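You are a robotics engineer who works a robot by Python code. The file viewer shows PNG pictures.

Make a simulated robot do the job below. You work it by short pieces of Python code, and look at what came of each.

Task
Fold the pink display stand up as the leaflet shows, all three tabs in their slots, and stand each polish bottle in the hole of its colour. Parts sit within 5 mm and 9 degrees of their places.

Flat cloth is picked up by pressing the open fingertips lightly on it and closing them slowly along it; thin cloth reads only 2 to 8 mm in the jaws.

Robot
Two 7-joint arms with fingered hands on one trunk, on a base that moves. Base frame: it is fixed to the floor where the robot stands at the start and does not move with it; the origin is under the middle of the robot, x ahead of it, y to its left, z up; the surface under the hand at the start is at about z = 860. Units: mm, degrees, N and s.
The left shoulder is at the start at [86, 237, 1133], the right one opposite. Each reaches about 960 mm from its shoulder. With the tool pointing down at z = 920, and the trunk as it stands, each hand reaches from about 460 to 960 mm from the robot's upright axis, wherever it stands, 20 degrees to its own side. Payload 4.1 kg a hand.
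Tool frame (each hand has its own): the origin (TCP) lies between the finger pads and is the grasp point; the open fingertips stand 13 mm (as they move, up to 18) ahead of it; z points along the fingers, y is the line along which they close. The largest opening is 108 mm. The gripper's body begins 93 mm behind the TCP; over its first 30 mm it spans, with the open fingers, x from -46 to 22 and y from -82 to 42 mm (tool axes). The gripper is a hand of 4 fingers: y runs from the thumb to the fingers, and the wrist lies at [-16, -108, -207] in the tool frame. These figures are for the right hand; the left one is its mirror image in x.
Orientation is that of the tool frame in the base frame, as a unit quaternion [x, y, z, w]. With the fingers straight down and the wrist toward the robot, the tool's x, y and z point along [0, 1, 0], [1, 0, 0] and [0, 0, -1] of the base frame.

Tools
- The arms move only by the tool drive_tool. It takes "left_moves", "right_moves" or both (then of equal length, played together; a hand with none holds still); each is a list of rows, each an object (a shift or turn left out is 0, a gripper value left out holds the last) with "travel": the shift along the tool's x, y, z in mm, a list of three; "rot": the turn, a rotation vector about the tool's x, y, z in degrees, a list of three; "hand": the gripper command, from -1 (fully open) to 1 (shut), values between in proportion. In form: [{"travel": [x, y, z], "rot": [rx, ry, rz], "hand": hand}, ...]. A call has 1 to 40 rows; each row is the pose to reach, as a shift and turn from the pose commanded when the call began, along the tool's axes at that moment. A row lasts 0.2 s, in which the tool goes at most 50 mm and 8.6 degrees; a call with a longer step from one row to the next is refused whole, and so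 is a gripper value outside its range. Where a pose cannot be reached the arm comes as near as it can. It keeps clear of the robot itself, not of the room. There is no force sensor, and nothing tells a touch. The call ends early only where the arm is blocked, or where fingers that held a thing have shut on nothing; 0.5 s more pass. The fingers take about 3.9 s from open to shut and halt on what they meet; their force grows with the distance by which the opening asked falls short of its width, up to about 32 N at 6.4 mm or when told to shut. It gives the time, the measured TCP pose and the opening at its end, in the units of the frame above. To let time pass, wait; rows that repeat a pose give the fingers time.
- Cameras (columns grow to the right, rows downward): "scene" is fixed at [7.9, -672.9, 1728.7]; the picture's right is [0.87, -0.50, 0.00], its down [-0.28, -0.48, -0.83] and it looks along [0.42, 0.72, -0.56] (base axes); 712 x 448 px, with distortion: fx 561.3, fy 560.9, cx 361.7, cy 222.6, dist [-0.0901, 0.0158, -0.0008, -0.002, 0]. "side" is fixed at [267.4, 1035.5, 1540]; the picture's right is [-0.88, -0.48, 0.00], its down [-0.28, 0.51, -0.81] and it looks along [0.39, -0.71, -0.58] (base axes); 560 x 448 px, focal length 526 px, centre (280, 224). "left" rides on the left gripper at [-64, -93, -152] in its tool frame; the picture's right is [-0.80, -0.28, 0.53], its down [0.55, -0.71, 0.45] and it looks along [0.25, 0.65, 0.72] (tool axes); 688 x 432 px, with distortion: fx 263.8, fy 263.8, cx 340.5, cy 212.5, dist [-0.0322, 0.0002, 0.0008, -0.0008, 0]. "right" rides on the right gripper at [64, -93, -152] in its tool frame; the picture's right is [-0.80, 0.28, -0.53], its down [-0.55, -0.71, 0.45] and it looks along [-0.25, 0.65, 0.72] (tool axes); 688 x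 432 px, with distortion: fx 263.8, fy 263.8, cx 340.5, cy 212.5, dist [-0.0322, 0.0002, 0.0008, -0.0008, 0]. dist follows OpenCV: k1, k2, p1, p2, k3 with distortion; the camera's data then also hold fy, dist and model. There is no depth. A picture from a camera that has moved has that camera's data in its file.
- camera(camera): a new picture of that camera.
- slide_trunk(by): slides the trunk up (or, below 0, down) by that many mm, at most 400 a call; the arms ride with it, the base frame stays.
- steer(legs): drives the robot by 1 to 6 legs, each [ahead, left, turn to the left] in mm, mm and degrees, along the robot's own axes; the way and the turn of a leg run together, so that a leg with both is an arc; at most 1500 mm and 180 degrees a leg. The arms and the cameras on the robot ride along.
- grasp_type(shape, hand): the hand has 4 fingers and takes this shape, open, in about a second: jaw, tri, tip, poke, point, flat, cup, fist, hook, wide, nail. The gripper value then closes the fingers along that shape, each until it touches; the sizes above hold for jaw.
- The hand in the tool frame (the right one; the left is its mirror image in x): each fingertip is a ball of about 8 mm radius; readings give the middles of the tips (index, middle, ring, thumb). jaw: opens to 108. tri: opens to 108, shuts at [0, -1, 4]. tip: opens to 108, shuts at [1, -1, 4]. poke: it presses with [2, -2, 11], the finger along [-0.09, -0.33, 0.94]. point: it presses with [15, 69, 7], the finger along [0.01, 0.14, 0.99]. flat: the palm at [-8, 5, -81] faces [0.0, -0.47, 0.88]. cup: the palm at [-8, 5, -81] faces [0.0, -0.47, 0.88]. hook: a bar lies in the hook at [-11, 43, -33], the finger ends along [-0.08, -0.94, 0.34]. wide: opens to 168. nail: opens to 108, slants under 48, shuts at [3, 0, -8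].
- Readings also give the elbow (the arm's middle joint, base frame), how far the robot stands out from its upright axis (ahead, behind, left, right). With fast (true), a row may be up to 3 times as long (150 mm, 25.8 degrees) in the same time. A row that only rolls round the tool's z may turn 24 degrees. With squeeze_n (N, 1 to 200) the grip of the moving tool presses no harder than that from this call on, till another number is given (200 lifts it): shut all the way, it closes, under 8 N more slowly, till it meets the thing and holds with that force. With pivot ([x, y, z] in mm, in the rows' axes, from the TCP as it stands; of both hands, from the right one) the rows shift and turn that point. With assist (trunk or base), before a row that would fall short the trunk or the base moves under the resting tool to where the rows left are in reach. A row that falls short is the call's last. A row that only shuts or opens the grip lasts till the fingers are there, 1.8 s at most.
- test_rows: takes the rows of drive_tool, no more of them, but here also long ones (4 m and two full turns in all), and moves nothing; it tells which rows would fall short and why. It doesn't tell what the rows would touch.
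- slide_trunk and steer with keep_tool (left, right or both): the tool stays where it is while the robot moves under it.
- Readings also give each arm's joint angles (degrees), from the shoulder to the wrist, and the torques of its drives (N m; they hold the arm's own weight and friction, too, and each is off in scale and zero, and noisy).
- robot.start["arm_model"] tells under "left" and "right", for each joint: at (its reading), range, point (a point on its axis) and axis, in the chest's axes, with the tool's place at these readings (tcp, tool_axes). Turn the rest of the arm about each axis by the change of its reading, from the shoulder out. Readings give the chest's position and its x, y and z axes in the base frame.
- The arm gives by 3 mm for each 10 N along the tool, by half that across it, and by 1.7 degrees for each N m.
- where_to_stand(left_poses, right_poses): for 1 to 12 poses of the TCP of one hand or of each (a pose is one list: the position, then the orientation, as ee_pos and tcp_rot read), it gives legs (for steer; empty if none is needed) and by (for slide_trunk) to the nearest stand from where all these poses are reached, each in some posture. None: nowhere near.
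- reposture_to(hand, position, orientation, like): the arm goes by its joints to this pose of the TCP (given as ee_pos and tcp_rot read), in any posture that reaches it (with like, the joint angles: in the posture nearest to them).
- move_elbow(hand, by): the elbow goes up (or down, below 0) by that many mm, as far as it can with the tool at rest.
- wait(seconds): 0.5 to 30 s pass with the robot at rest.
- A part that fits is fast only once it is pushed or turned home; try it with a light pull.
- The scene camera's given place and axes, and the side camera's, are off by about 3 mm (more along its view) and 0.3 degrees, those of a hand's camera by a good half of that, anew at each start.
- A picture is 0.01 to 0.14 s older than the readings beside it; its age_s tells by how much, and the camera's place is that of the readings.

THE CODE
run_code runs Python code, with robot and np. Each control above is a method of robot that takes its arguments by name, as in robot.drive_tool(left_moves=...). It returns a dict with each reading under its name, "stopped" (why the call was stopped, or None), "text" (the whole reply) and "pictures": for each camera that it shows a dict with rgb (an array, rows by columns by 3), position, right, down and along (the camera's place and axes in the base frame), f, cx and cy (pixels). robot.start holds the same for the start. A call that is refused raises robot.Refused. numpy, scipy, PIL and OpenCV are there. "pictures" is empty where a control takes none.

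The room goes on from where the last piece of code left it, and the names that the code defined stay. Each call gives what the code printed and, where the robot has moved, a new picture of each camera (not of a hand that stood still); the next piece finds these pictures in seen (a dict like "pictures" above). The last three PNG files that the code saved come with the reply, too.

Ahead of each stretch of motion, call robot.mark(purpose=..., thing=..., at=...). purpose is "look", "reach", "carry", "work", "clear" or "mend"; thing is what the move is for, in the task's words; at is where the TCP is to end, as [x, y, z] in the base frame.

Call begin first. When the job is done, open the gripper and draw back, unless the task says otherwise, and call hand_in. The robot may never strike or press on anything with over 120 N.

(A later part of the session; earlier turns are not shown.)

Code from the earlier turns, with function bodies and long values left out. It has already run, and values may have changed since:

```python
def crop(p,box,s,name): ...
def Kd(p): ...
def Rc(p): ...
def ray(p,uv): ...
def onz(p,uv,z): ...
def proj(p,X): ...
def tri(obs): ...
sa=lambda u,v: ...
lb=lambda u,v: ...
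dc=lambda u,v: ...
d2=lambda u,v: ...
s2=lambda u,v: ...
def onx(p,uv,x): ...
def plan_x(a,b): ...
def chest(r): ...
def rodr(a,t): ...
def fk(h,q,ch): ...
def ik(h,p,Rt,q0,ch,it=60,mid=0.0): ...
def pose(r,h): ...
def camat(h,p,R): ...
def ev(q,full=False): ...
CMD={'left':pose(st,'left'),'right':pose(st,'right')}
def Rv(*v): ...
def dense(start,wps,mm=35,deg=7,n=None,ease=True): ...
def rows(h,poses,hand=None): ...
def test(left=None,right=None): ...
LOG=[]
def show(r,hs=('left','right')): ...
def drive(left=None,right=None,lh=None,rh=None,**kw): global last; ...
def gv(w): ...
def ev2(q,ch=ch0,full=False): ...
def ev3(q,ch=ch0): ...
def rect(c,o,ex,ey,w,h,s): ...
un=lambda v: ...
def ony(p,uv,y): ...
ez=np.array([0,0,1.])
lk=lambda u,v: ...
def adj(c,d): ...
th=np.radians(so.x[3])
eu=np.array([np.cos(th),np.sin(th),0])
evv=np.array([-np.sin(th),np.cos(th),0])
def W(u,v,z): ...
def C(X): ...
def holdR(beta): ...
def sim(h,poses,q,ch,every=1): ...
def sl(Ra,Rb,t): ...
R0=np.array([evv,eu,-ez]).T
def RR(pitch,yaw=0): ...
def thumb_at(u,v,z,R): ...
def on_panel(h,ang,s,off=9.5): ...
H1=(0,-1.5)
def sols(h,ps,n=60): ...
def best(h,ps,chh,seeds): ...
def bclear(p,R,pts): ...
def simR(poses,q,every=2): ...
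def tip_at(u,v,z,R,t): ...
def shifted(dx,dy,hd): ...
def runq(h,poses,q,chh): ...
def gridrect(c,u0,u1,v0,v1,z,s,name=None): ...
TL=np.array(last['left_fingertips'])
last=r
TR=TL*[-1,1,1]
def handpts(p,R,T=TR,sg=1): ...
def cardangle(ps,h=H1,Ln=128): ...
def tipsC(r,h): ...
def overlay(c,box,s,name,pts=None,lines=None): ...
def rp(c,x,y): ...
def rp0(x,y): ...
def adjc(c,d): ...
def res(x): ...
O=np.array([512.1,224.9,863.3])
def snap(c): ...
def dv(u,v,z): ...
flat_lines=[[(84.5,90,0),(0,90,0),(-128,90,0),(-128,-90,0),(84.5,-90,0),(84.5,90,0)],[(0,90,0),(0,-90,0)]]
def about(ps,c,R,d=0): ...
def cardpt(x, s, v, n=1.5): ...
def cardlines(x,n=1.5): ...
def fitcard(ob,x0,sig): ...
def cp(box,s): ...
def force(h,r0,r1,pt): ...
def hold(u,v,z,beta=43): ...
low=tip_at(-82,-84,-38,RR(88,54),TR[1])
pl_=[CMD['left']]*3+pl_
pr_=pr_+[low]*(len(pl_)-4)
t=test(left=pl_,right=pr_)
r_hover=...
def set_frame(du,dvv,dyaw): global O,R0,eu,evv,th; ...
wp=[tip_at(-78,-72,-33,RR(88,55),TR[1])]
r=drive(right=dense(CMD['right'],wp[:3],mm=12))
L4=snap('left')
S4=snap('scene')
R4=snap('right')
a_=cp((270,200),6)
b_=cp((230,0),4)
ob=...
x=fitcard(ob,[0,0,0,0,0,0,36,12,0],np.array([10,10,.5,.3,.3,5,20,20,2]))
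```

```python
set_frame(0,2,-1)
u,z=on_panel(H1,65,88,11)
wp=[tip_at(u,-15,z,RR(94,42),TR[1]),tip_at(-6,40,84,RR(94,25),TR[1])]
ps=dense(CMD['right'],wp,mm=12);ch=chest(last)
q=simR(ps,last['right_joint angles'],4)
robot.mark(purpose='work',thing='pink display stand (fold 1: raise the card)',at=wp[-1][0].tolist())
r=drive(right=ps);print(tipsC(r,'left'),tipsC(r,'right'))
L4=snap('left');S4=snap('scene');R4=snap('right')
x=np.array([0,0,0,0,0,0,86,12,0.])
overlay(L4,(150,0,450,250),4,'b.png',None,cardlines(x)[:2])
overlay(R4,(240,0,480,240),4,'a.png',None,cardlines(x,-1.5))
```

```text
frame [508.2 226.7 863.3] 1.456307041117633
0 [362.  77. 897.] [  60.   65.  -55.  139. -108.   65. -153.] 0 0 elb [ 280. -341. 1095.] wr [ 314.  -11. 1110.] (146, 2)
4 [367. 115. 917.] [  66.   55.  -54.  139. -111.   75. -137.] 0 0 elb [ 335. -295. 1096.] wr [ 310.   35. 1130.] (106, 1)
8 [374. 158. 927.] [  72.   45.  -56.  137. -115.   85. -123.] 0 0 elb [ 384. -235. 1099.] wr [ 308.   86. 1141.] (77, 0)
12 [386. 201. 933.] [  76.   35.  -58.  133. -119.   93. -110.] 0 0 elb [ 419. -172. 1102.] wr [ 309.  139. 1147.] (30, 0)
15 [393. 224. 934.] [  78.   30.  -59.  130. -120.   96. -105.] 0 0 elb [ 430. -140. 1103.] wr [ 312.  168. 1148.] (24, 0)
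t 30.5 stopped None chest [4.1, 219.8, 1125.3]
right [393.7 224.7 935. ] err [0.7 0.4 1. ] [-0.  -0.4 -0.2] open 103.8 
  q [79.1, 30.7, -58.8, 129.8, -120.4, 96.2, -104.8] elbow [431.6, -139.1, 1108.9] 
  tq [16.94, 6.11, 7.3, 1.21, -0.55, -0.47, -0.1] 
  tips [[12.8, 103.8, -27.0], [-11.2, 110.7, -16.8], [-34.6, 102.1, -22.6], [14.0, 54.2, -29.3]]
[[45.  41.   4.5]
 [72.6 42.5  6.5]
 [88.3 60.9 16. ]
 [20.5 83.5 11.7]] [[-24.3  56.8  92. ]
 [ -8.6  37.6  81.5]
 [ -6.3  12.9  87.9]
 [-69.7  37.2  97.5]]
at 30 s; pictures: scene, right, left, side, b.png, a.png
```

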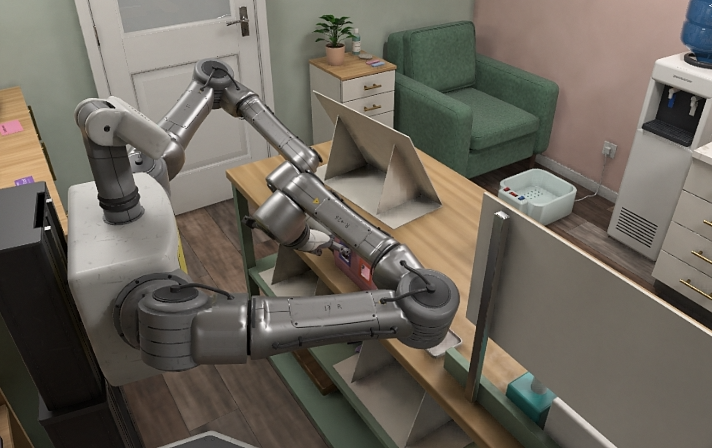

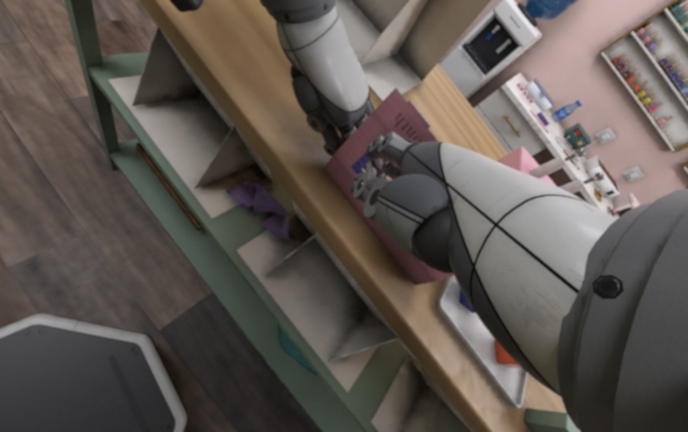

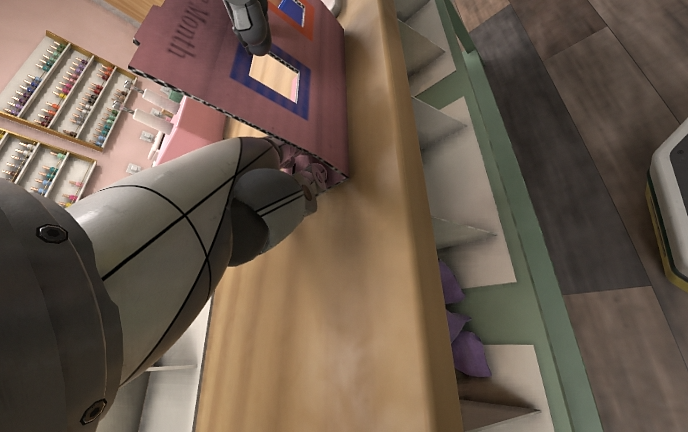

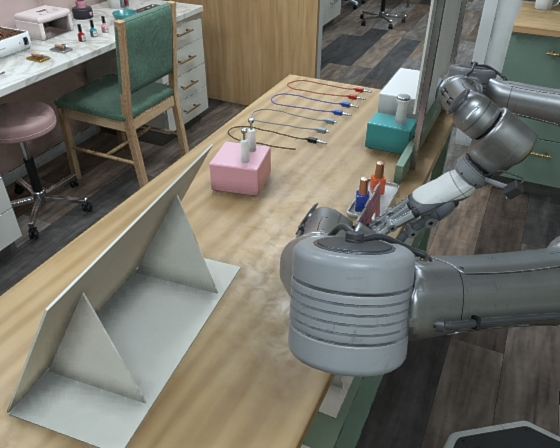

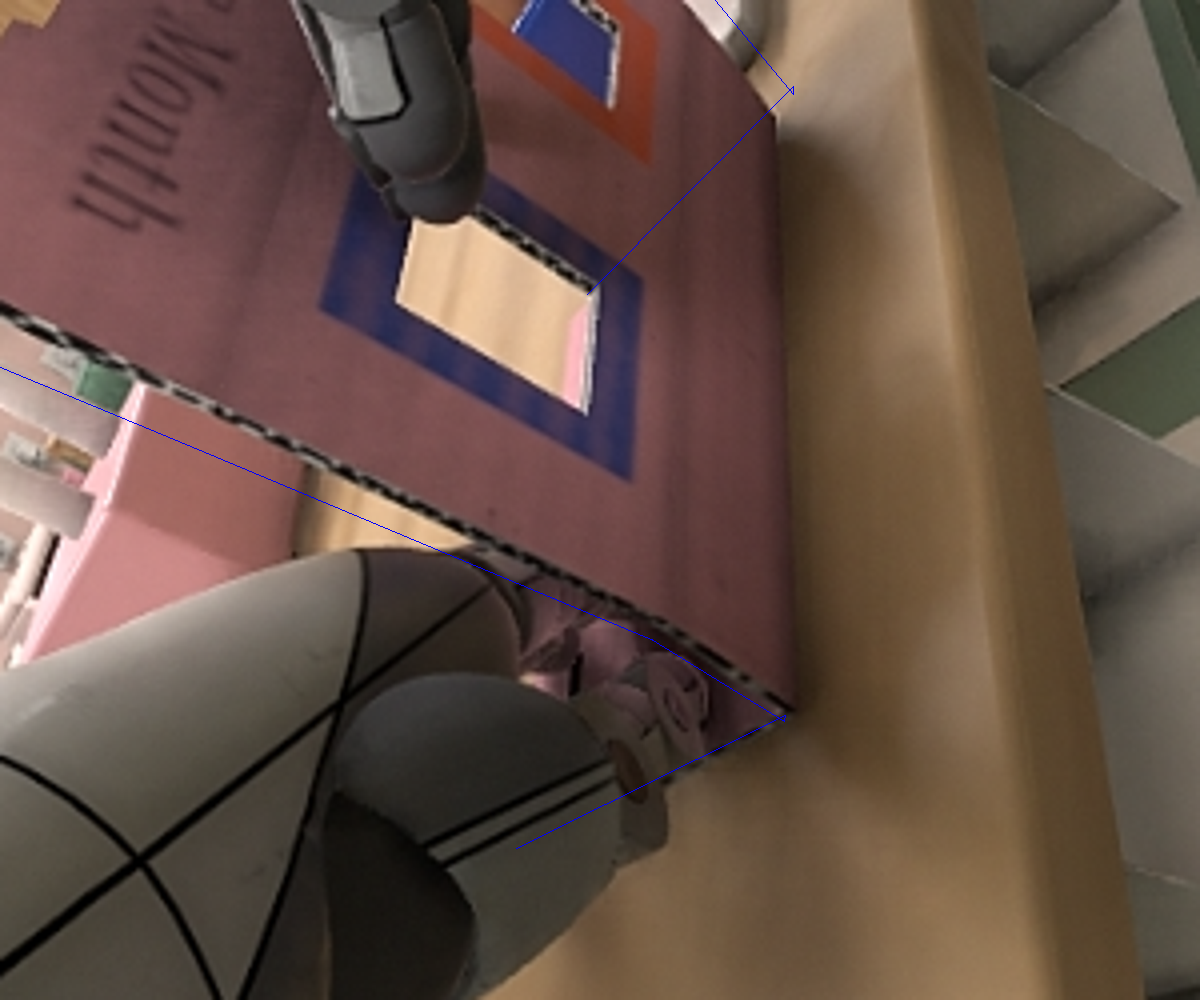

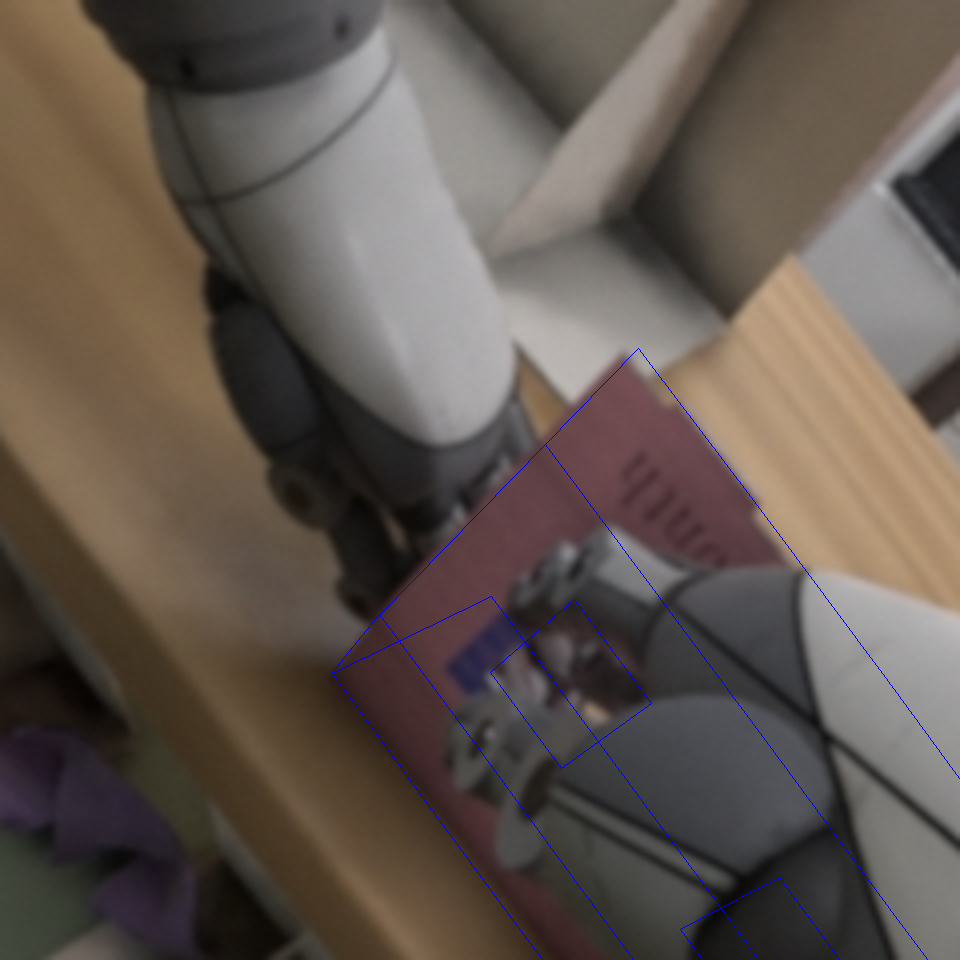

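```python
b_=cp((150,0),4);a_=cp((240,0),4)
ob=[(L4,(.01,90,-1.5),b_(796,710)),(L4,(.01,-90,-1.5),b_(776,119)),(L4,(128,90,-1.5),(129,66)),(L4,(49.3,57.7,-1.5),b_(591,414)),(L4,(80.7,57.7,-1.5),b_(396,301)),(L4,(49.3,26.3,-1.5),b_(602,285)),(R4,(128,90,-1.5),a_(622,353)),(R4,(.01,90,-1.5),a_(337,668))]
x=fitcard(ob,[0,0,0,0,0,0,86,8,0],np.array([10,10,.5,.3,.3,5,20,20,2]))
overlay(L4,(110,0,410,250),4,'b.png',None,cardlines(x,-1.5))
```

```text
[5.9, -0.7, -0.5, 0.0, -0.0, 3.0, 80.0, 15.5, -0.1] res [-0.2, 1.3, -0.7, -0.5, -0.9, -0.3, 0.1, -0.0, 0.6, 0.7, 0.0, -0.4, 0.5, 0.7, -0.7, 1.7]
at 30 s; pictures: b.png
```

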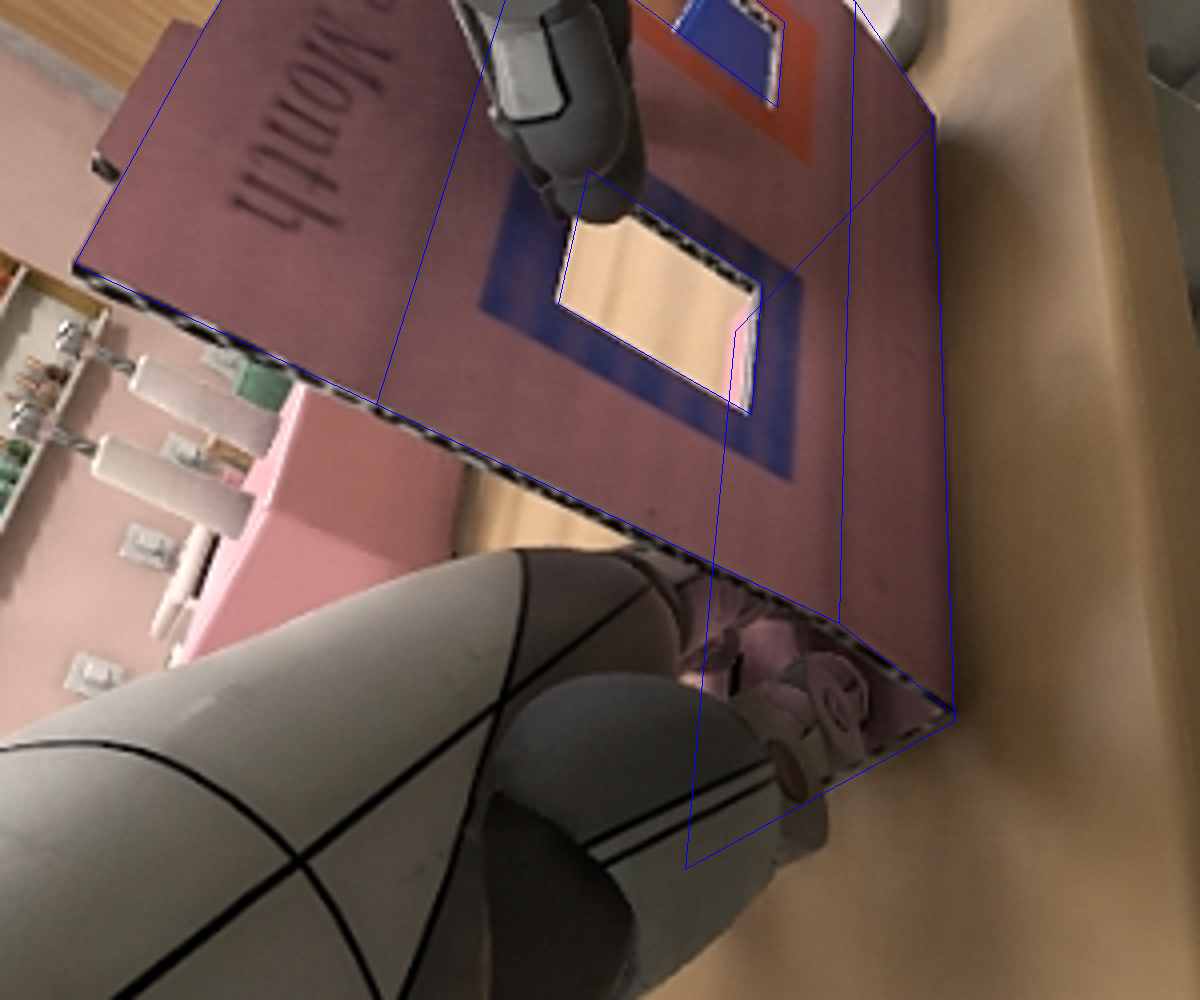

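```python
set_frame(5.9,-.7,3.0)
tg=(W(-152,55,78),RR(92,10))
ps=dense(CMD['right'],[tg],mm=14);q=simR(ps,last['right_joint angles'],3)
robot.mark(purpose='reach',thing='pink display stand (fold 2)',at=tg[0].tolist())
r=drive(right=ps)
if not r['stopped']:
    r=robot.grasp_type(shape='jaw',hand='right');last=r;show(r)
print(tipsC(r,'left'),tipsC(r,'right'))
L4=snap('left');S4=snap('scene');R4=snap('right')
x=np.array([0,0,0,0,0,0,58,2,0.])
overlay(L4,(150,0,450,250),4,'b.png',None,cardlines(x,-1.5)[:2])
overlay(R4,(240,60,480,300),4,'a.png',None,cardlines(x,-1.5))
```

```text
frame [514.1 226.1 863.3] 4.4563070411176335
0 [391. 227. 935.] [  79.   30.  -59.  130. -120.   97. -104.] 0 0 elb [ 433. -134. 1107.] wr [ 309.  172. 1148.] (25, 0)
3 [372. 251. 938.] [  82.   22.  -60.  130. -122.  105.  -92.] 0 0 elb [ 444.  -84. 1110.] wr [ 281.  204. 1150.] (30, 0)
6 [358. 269. 941.] [  84.   17.  -61.  129. -123.  110.  -84.] 0 0 elb [ 449.  -43. 1112.] wr [ 261.  228. 1152.] (48, 0)
t 33.1 stopped None chest [4.0, 220.4, 1122.6]
right [357.7 269.4 940.7] err [-0.6  0.3 -0.6] [-0.2 -0.1  0.1] open 103.8 
  q [91.7, 19.8, -66.1, 128.5, -118.2, 102.6, -78.8] elbow [451.6, -43.0, 1164.9] 
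  tq [15.62, 7.09, 8.29, 1.24, -0.19, -0.07, -0.11] 
  tips [[12.8, 103.8, -27.0], [-10.6, 114.2, -21.2], [-35.1, 105.9, -26.1], [14.0, 54.2, -29.3]]
t 34.1 stopped None chest [4.0, 220.4, 1122.6]
left [521.6 370.5 847.6] err [ 0.5 -1.1  7.9] [-2.3 -0.9  0.2] open 0.0 
  q [89.9, 77.6, -103.2, 125.9, -121.7, 30.9, -155.4] elbow [365.5, 723.3, 1229.0] 
  tq [8.27, 4.34, 1.38, 0.69, 0.3, 1.66, -0.34] 
  tips [[-13.4, 103.4, -25.2], [11.3, 112.8, -19.1], [35.6, 104.9, -26.1], [-14.5, 54.1, -30.9]]
right [357.7 268.9 940.7] err [-0.6 -0.2 -0.6] [-0.2 -0.1 -0.2] open 105.4 
  q [91.7, 19.8, -66.1, 128.6, -118.3, 102.7, -78.7] elbow [451.6, -43.0, 1164.9] 
  tq [15.17, 7.07, 7.87, 2.17, 0.06, -0.12, -0.11] 
  tips [[8.9, 62.9, 2.7], [-9.9, 62.0, 3.8], [-27.6, 70.0, -1.8], [-6.7, -54.1, 3.8]]
[[40.6 40.6  5.6]
 [67.7 41.6  5.8]
 [84.9 57.3 18.5]
 [19.4 85.1 10.8]] [[ -92.3   74.2   72.5]
 [ -90.    55.5   71.5]
 [ -79.    39.5   76.9]
 [-204.9   39.    75.5]]
at 34 s; pictures: scene, right, left, side, b.png, a.png
```

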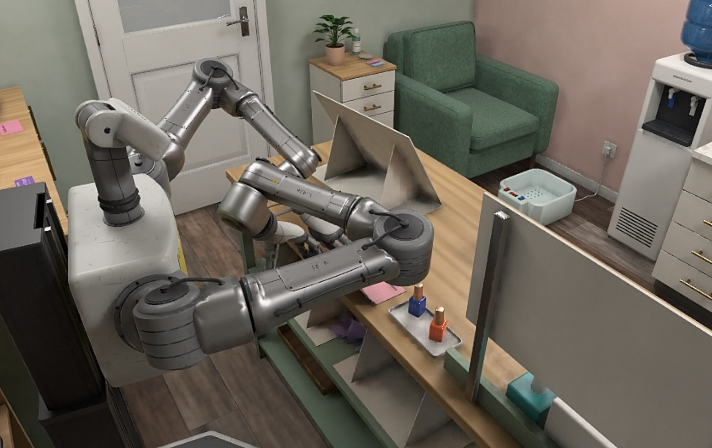

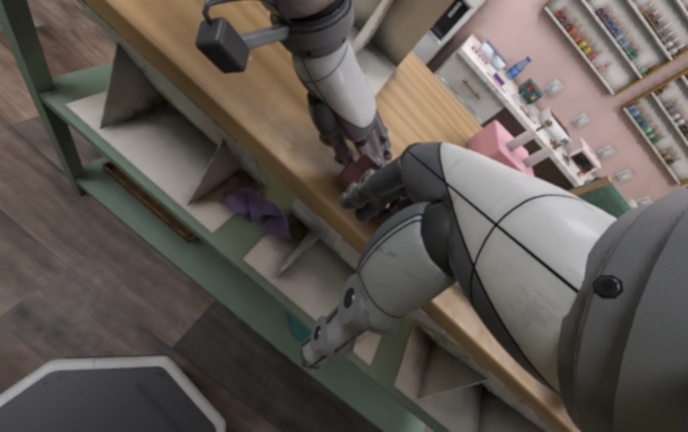

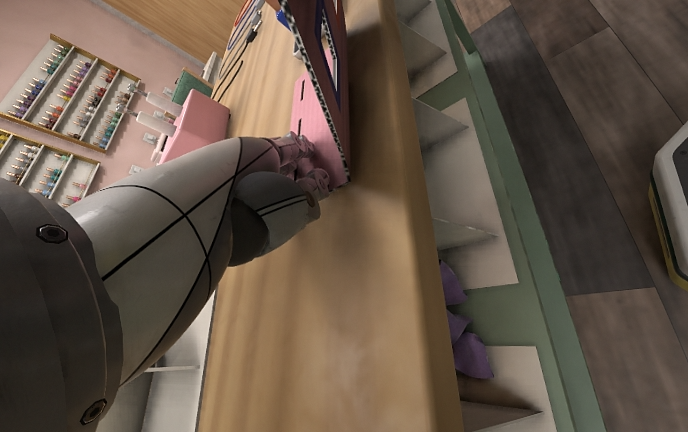

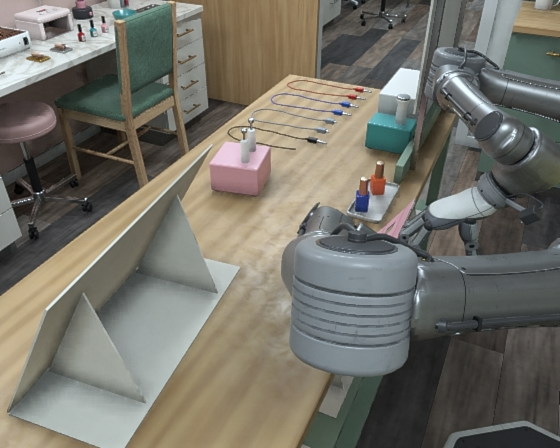

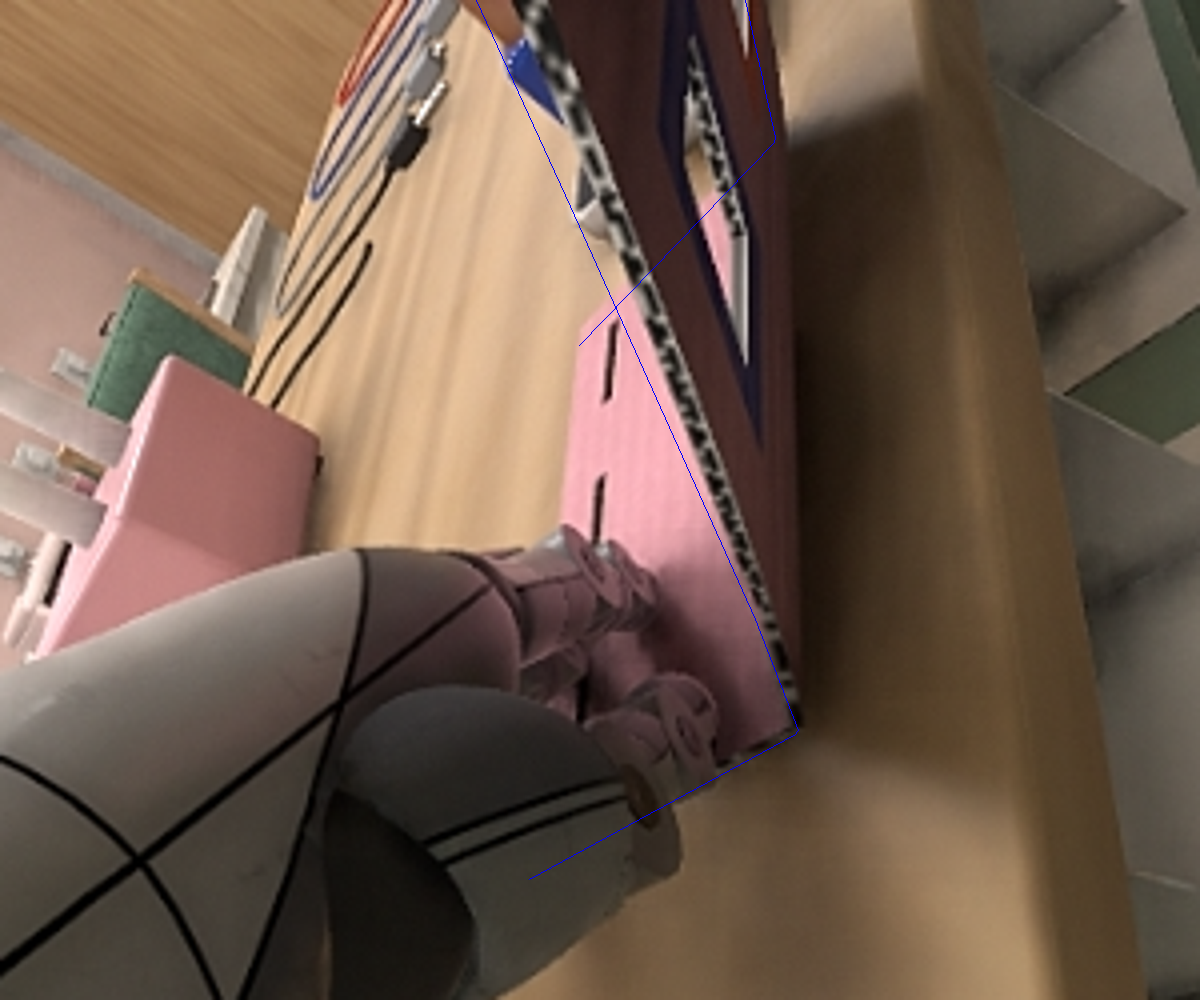

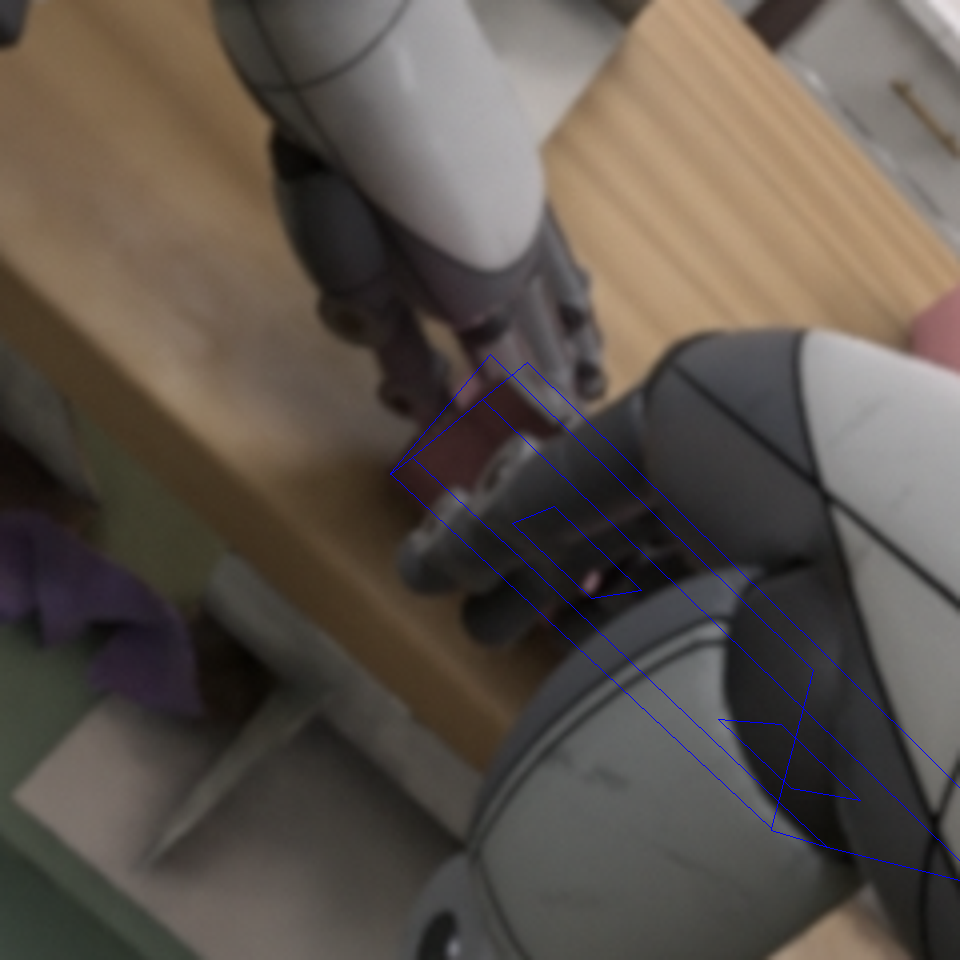

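```python
print(force('left',r_hover,last,W(50,42,0)))
hl=hold(17,82.5,-6,45)
pl_=dense(CMD['left'],[hold(40,42,12,44),hold(29,63,15,43),hold(17,82.5,12,43),hl],mm=9)
robot.mark(purpose='work',thing='pink display stand (hold its base, back the wall)',at=hl[0].tolist())
t=test(left=pl_)
if 'every row' in t['text']:
    r=drive(left=pl_,right=[CMD['right']]*len(pl_));print(tipsC(r,'left'),tipsC(r,'right'),force('left',r_hover,r,W(30,82,0)))
    L4=snap('left');S4=snap('scene');R4=snap('right')
    x=np.array([0,0,0,0,0,0,56,1,0.])
    overlay(L4,(150,0,450,250),4,'b.png',tipsC(r,'left'),cardlines(x,1.5)[:3])
    overlay(R4,(240,60,480,300),4,'a.png',None,cardlines(x,-1.5)[:2])
```

```text
[ 0.6 -2.7 11.7]
every row is in reach
left fingertips at the last pose, as now bent (base frame): [[525.0, 312.0, 855.0], [551.0, 315.0, 855.0], [567.0, 332.0, 868.0], [499.0, 355.0, 862.0]]
t 37.0 stopped None chest [3.3, 221.5, 1121.6]
left [493.1 411.5 842.9] err [-0.2  0.4  6. ] [-2.3 -0.8  0.1] open 0.0 
  q [87.5, 85.9, -104.8, 130.1, -123.1, 27.6, -158.1] elbow [319.4, 755.4, 1231.7] 
  tq [7.91, 1.87, 2.47, 1.36, 0.31, 0.88, -0.34] 
  tips [[-10.3, 108.2, -32.2], [12.2, 116.0, -22.8], [35.6, 104.9, -26.1], [-15.2, 55.1, -31.8]]
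right [357.5 269.2 940.6] err [-0.8  0.1 -0.7] [-0.1  0.1 -0.2] open 104.8 
  q [91.7, 19.9, -66.1, 128.7, -118.3, 102.7, -78.7] elbow [452.9, -47.2, 1164.0] 
  tq [15.96, 6.83, 7.91, 1.36, -0.1, -0.19, -0.09] 
  tips [[7.1, 61.9, 4.1], [-9.9, 62.0, 3.8], [-27.4, 61.5, 0.0], [-6.5, -61.1, 2.0]]
[[ 20.3  80.7  10.4]
 [ 45.5  83.1   6.7]
 [ 61.1 102.2  15.2]
 [ -5.2 127.5   7.9]] [[ -93.2   72.6   70.9]
 [ -90.2   55.8   71.2]
 [ -87.6   38.5   75. ]
 [-212.    38.3   77.6]] [-0.4  3.7 14.9]
at 37 s; pictures: scene, left, side, b.png, a.png
```

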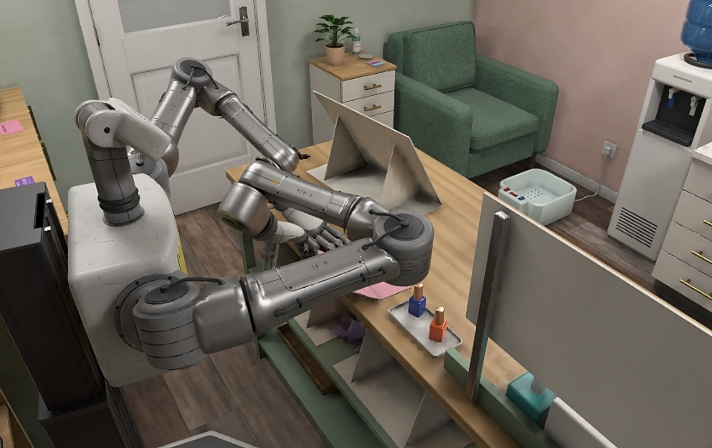

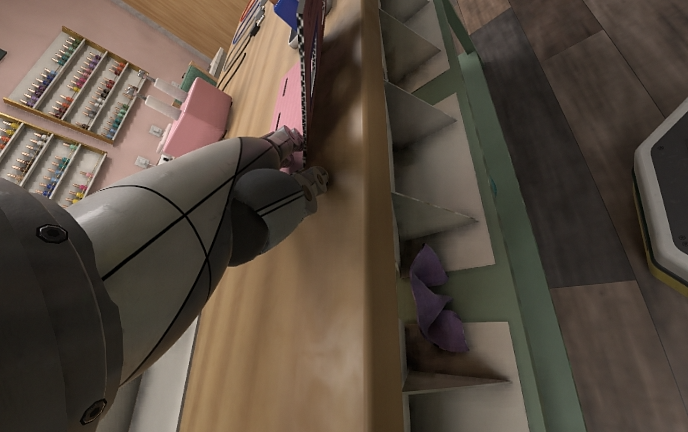

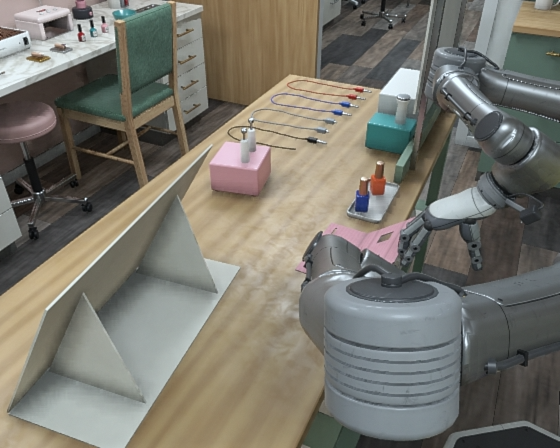

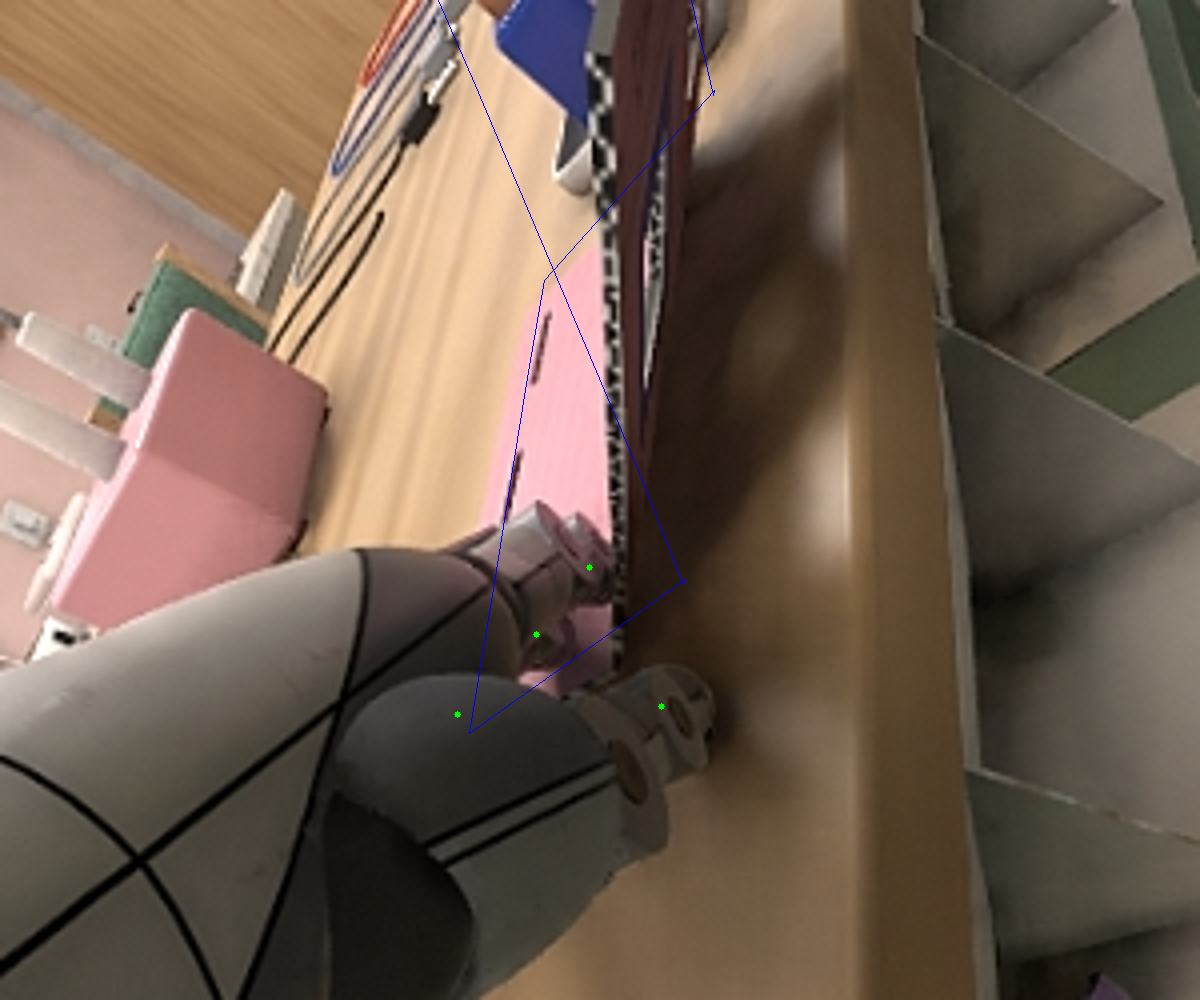

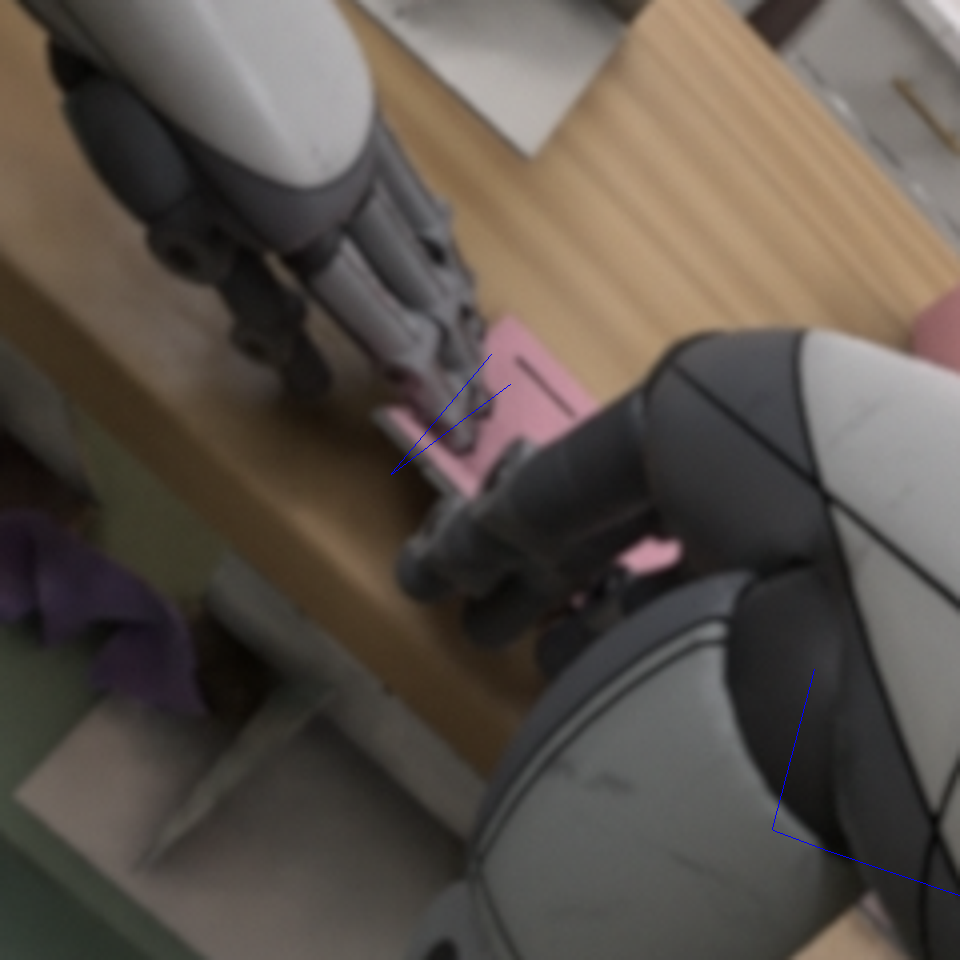

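```python
b_=cp((150,0),4);a_=cp((240,60),4)
ob=[(L4,(0,90),b_(612,668)),(L4,(128,90),b_(590,58)),(L4,(-66.4,-60),b_(541,348)),(L4,(-84.5,-90),b_(523,318)),(R4,(-84.5,90),a_(510,314)),(R4,(-66.4,76),a_(518,358)),(R4,(128,90),a_(385,404)),(S4,(-84.5,-90),(405.5,289.5))]
x=fitcard(ob,[20,5,0,0,0,-8,45,0,0],np.array([20,20,.5,.3,.3,10,20,10,1]))
overlay(L4,(150,0,450,250),4,'b.png',tipsC(r,'left'),cardlines(x,1.5)[:3])
D4=snap('side');overlay(D4,(280,180,440,300),6,'a.png',None,cardlines(x,1.5))
```

```text
[17.3, 10.9, -0.5, 0.5, 0.0, -3.7, 14.1, 32.2, 0.1] res [-0.2, -0.1, -1.0, -0.1, 0.5, -0.4, 0.9, -1.0, -0.5, -0.3, -1.0, 0.1, -1.6, 1.2, 4.0, -1.9]
at 37 s; pictures: b.png, a.png
```

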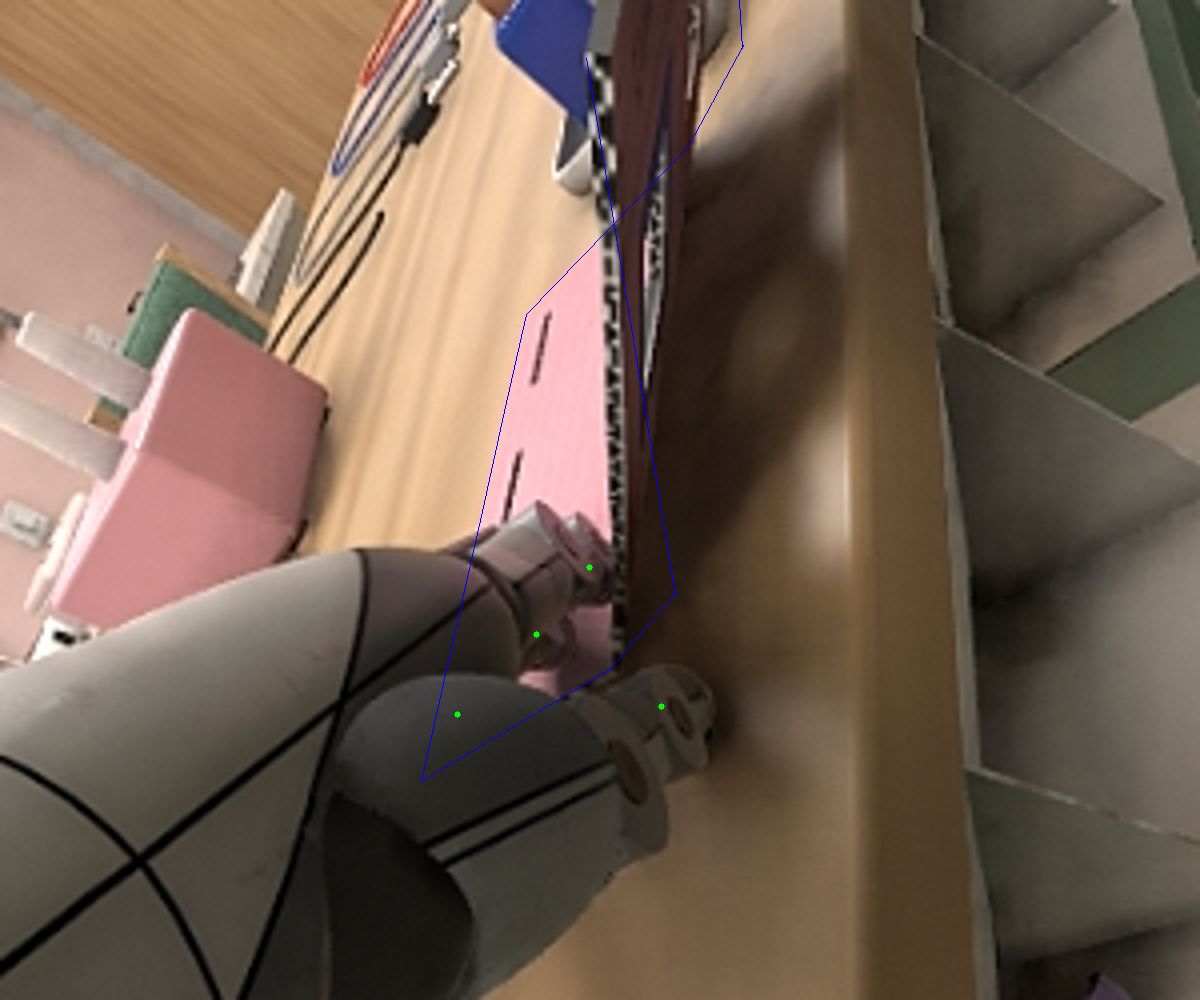

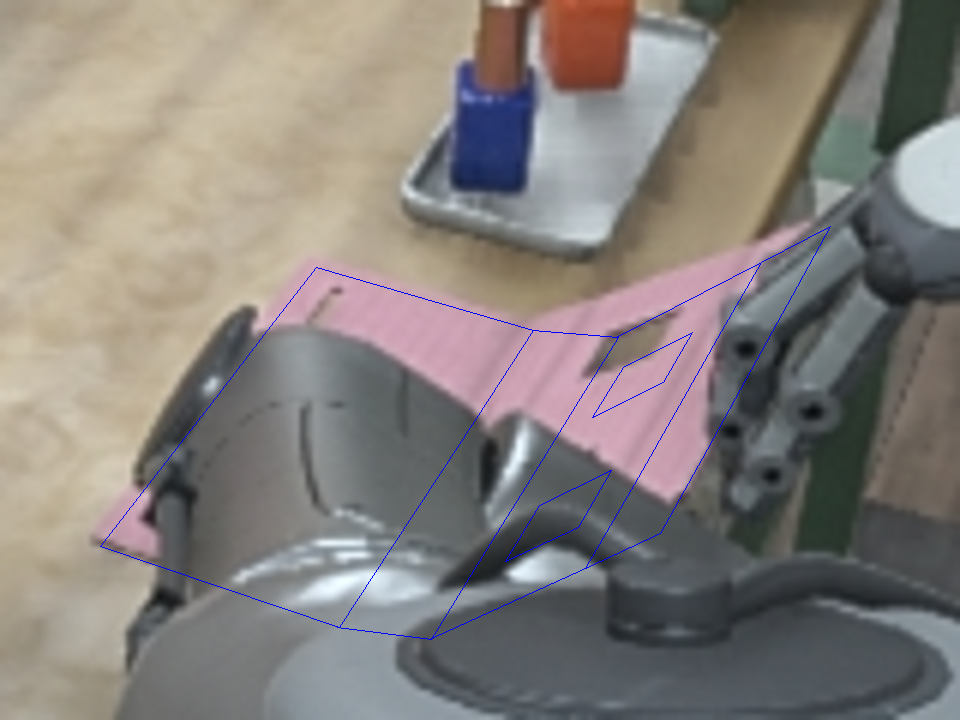

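```python
d_=cp((280,180),6)
ob=[(L4,(0,90),b_(612,668)),(L4,(128,90),b_(590,58)),(L4,(-66.4,-60),b_(541,348)),(L4,(-84.5,-90),b_(523,318)),(L4,(49.3,57.7,-1.5),b_(647,388)),(R4,(-84.5,90),a_(510,314)),(R4,(-66.4,76),a_(518,358)),(R4,(128,90),a_(385,404)),(D4,(-84.5,-90),d_(309,257)),(D4,(-84.5,90),d_(90,538)),(D4,(0,-90),d_(527,322))]
x=fitcard(ob,[20,5,0,0,0,-8,40,0,0],np.array([20,20,.5,.3,.3,10,20,1,.3]))
overlay(L4,(150,0,450,250),4,'b.png',tipsC(r,'left'),cardlines(x,1.5)[:3])
overlay(D4,(280,180,440,300),6,'a.png',None,cardlines(x,1.5))
```

```text
[20.5, 8.9, -1.3, -0.3, 0.1, -3.8, 36.6, 2.0, 0.1] res [-0.6, 0.6, -0.7, -0.6, -0.7, -0.0, -0.4, -0.8, -1.2, 1.1, 0.5, 0.6, 0.0, 0.8, -1.2, 1.7, 0.3, 0.6, 0.6, 1.0, -0.0, 0.4]
at 37 s; pictures: b.png, a.png
```

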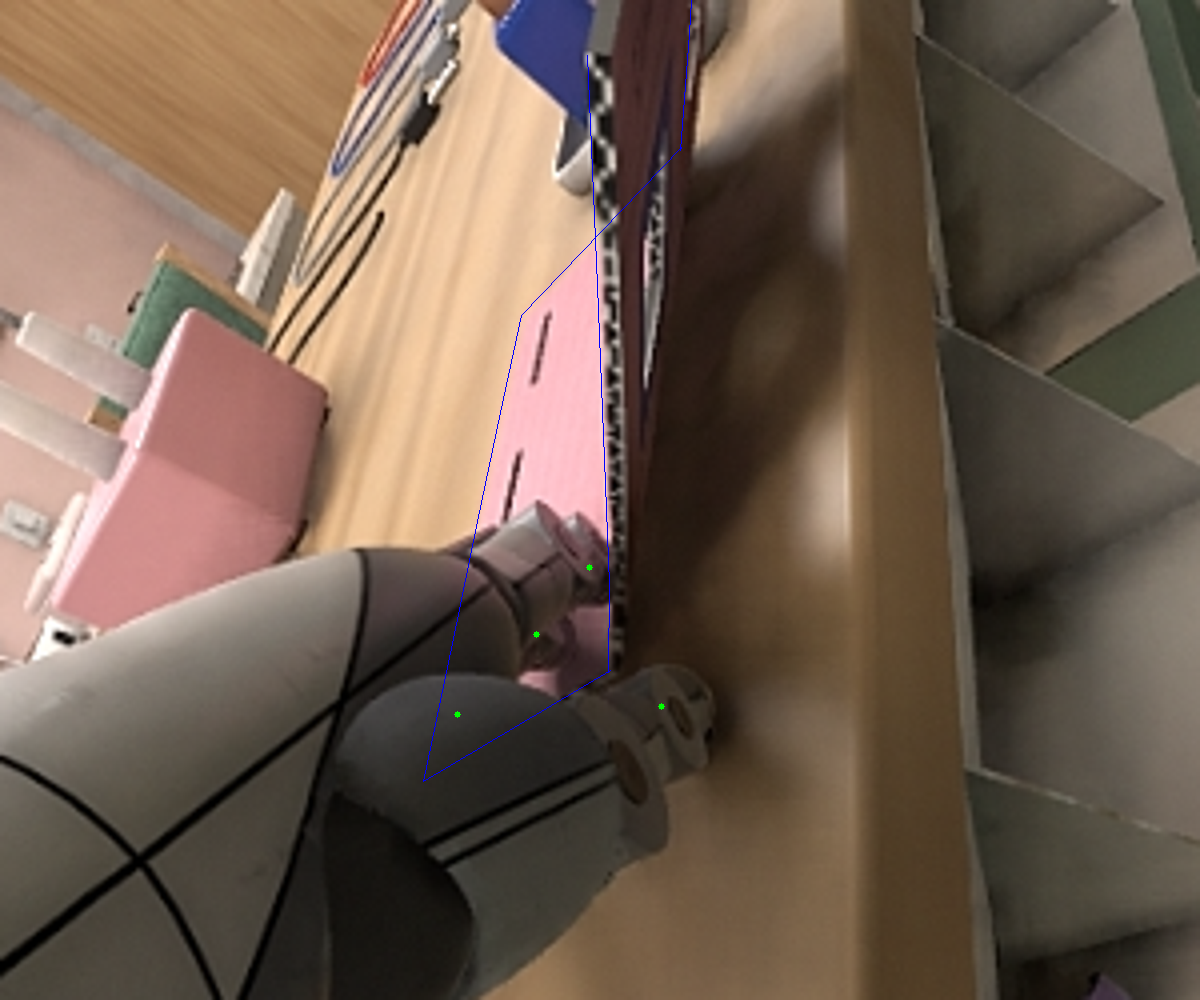

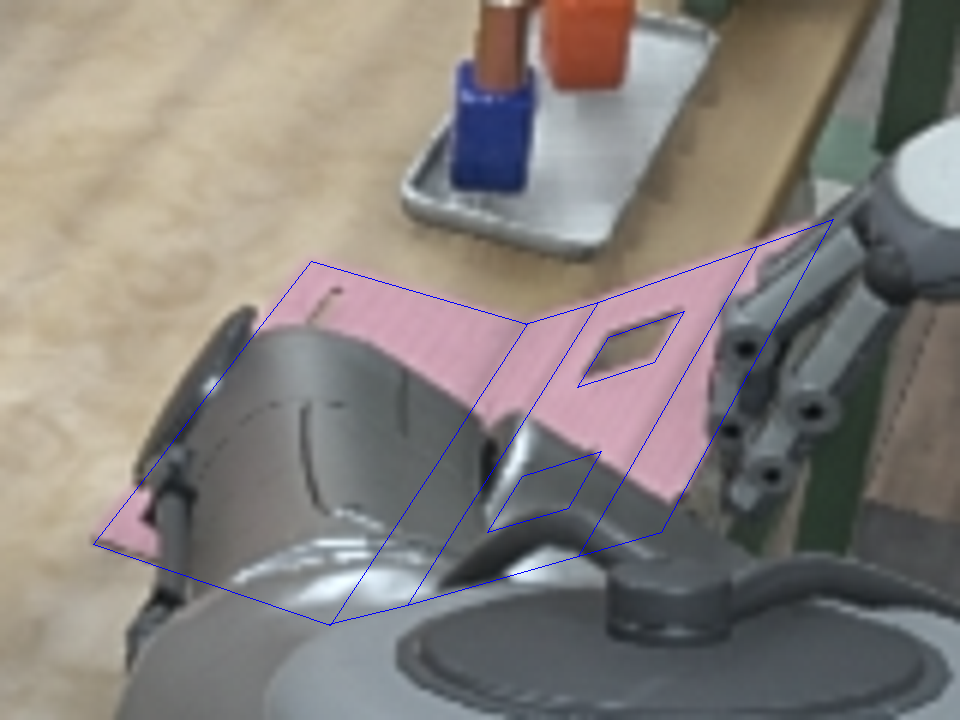

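```python
set_frame(20.5,8.9,-3.8)
p,R=pose(last,'right')
def ontool(c,uv,xx):
    o,v=ray(c,uv);o=R.T@(o-p);v=R.T@v;return o+v*(xx-o[0])/v[0]
print('idx pip',ontool(D4,d_(812,410),17),'dip',ontool(D4,d_(772,473),17),'tip',ontool(D4,d_(748,497),12))
print('mid pip',ontool(D4,d_(745,347),-2),'dip',ontool(D4,d_(730,430),-2))
print(tipsC(last,'left'),tipsC(last,'right'),C(p))
print('edge in tool',[R.T@(W(*cardpt([0]*6+[36.6,2,0],128,v,0))-p) for v in (20,40,60)])
crop(D4,(380,190,490,290),9,'a.png')
```

```text
frame [533.9 236.6 863.3] 0.6563070411176337
idx pip [ 17.   48.9 -39.8] dip [ 17.   57.7 -15. ] tip [12.  63.5 -0.9]
mid pip [ -2.   69.5 -45.4] dip [ -2.   70.9 -14.3]
[[ -5.   71.6  10.4]
 [ 20.   75.7   6.7]
 [ 34.4  95.8  15.2]
 [-33.5 116.6   7.9]] [[-117.7   56.    70.9]
 [-113.6   39.5   71.2]
 [-109.8   22.4   75. ]
 [-233.9   14.    77.6]] [-176.    34.6   77.3]
edge in tool [array([-31.9,  69.7,  -2.7]), array([-12.4,  74.4,  -2.9]), array([ 7. , 79.1, -3.1])]
at 37 s; pictures: a.png
```

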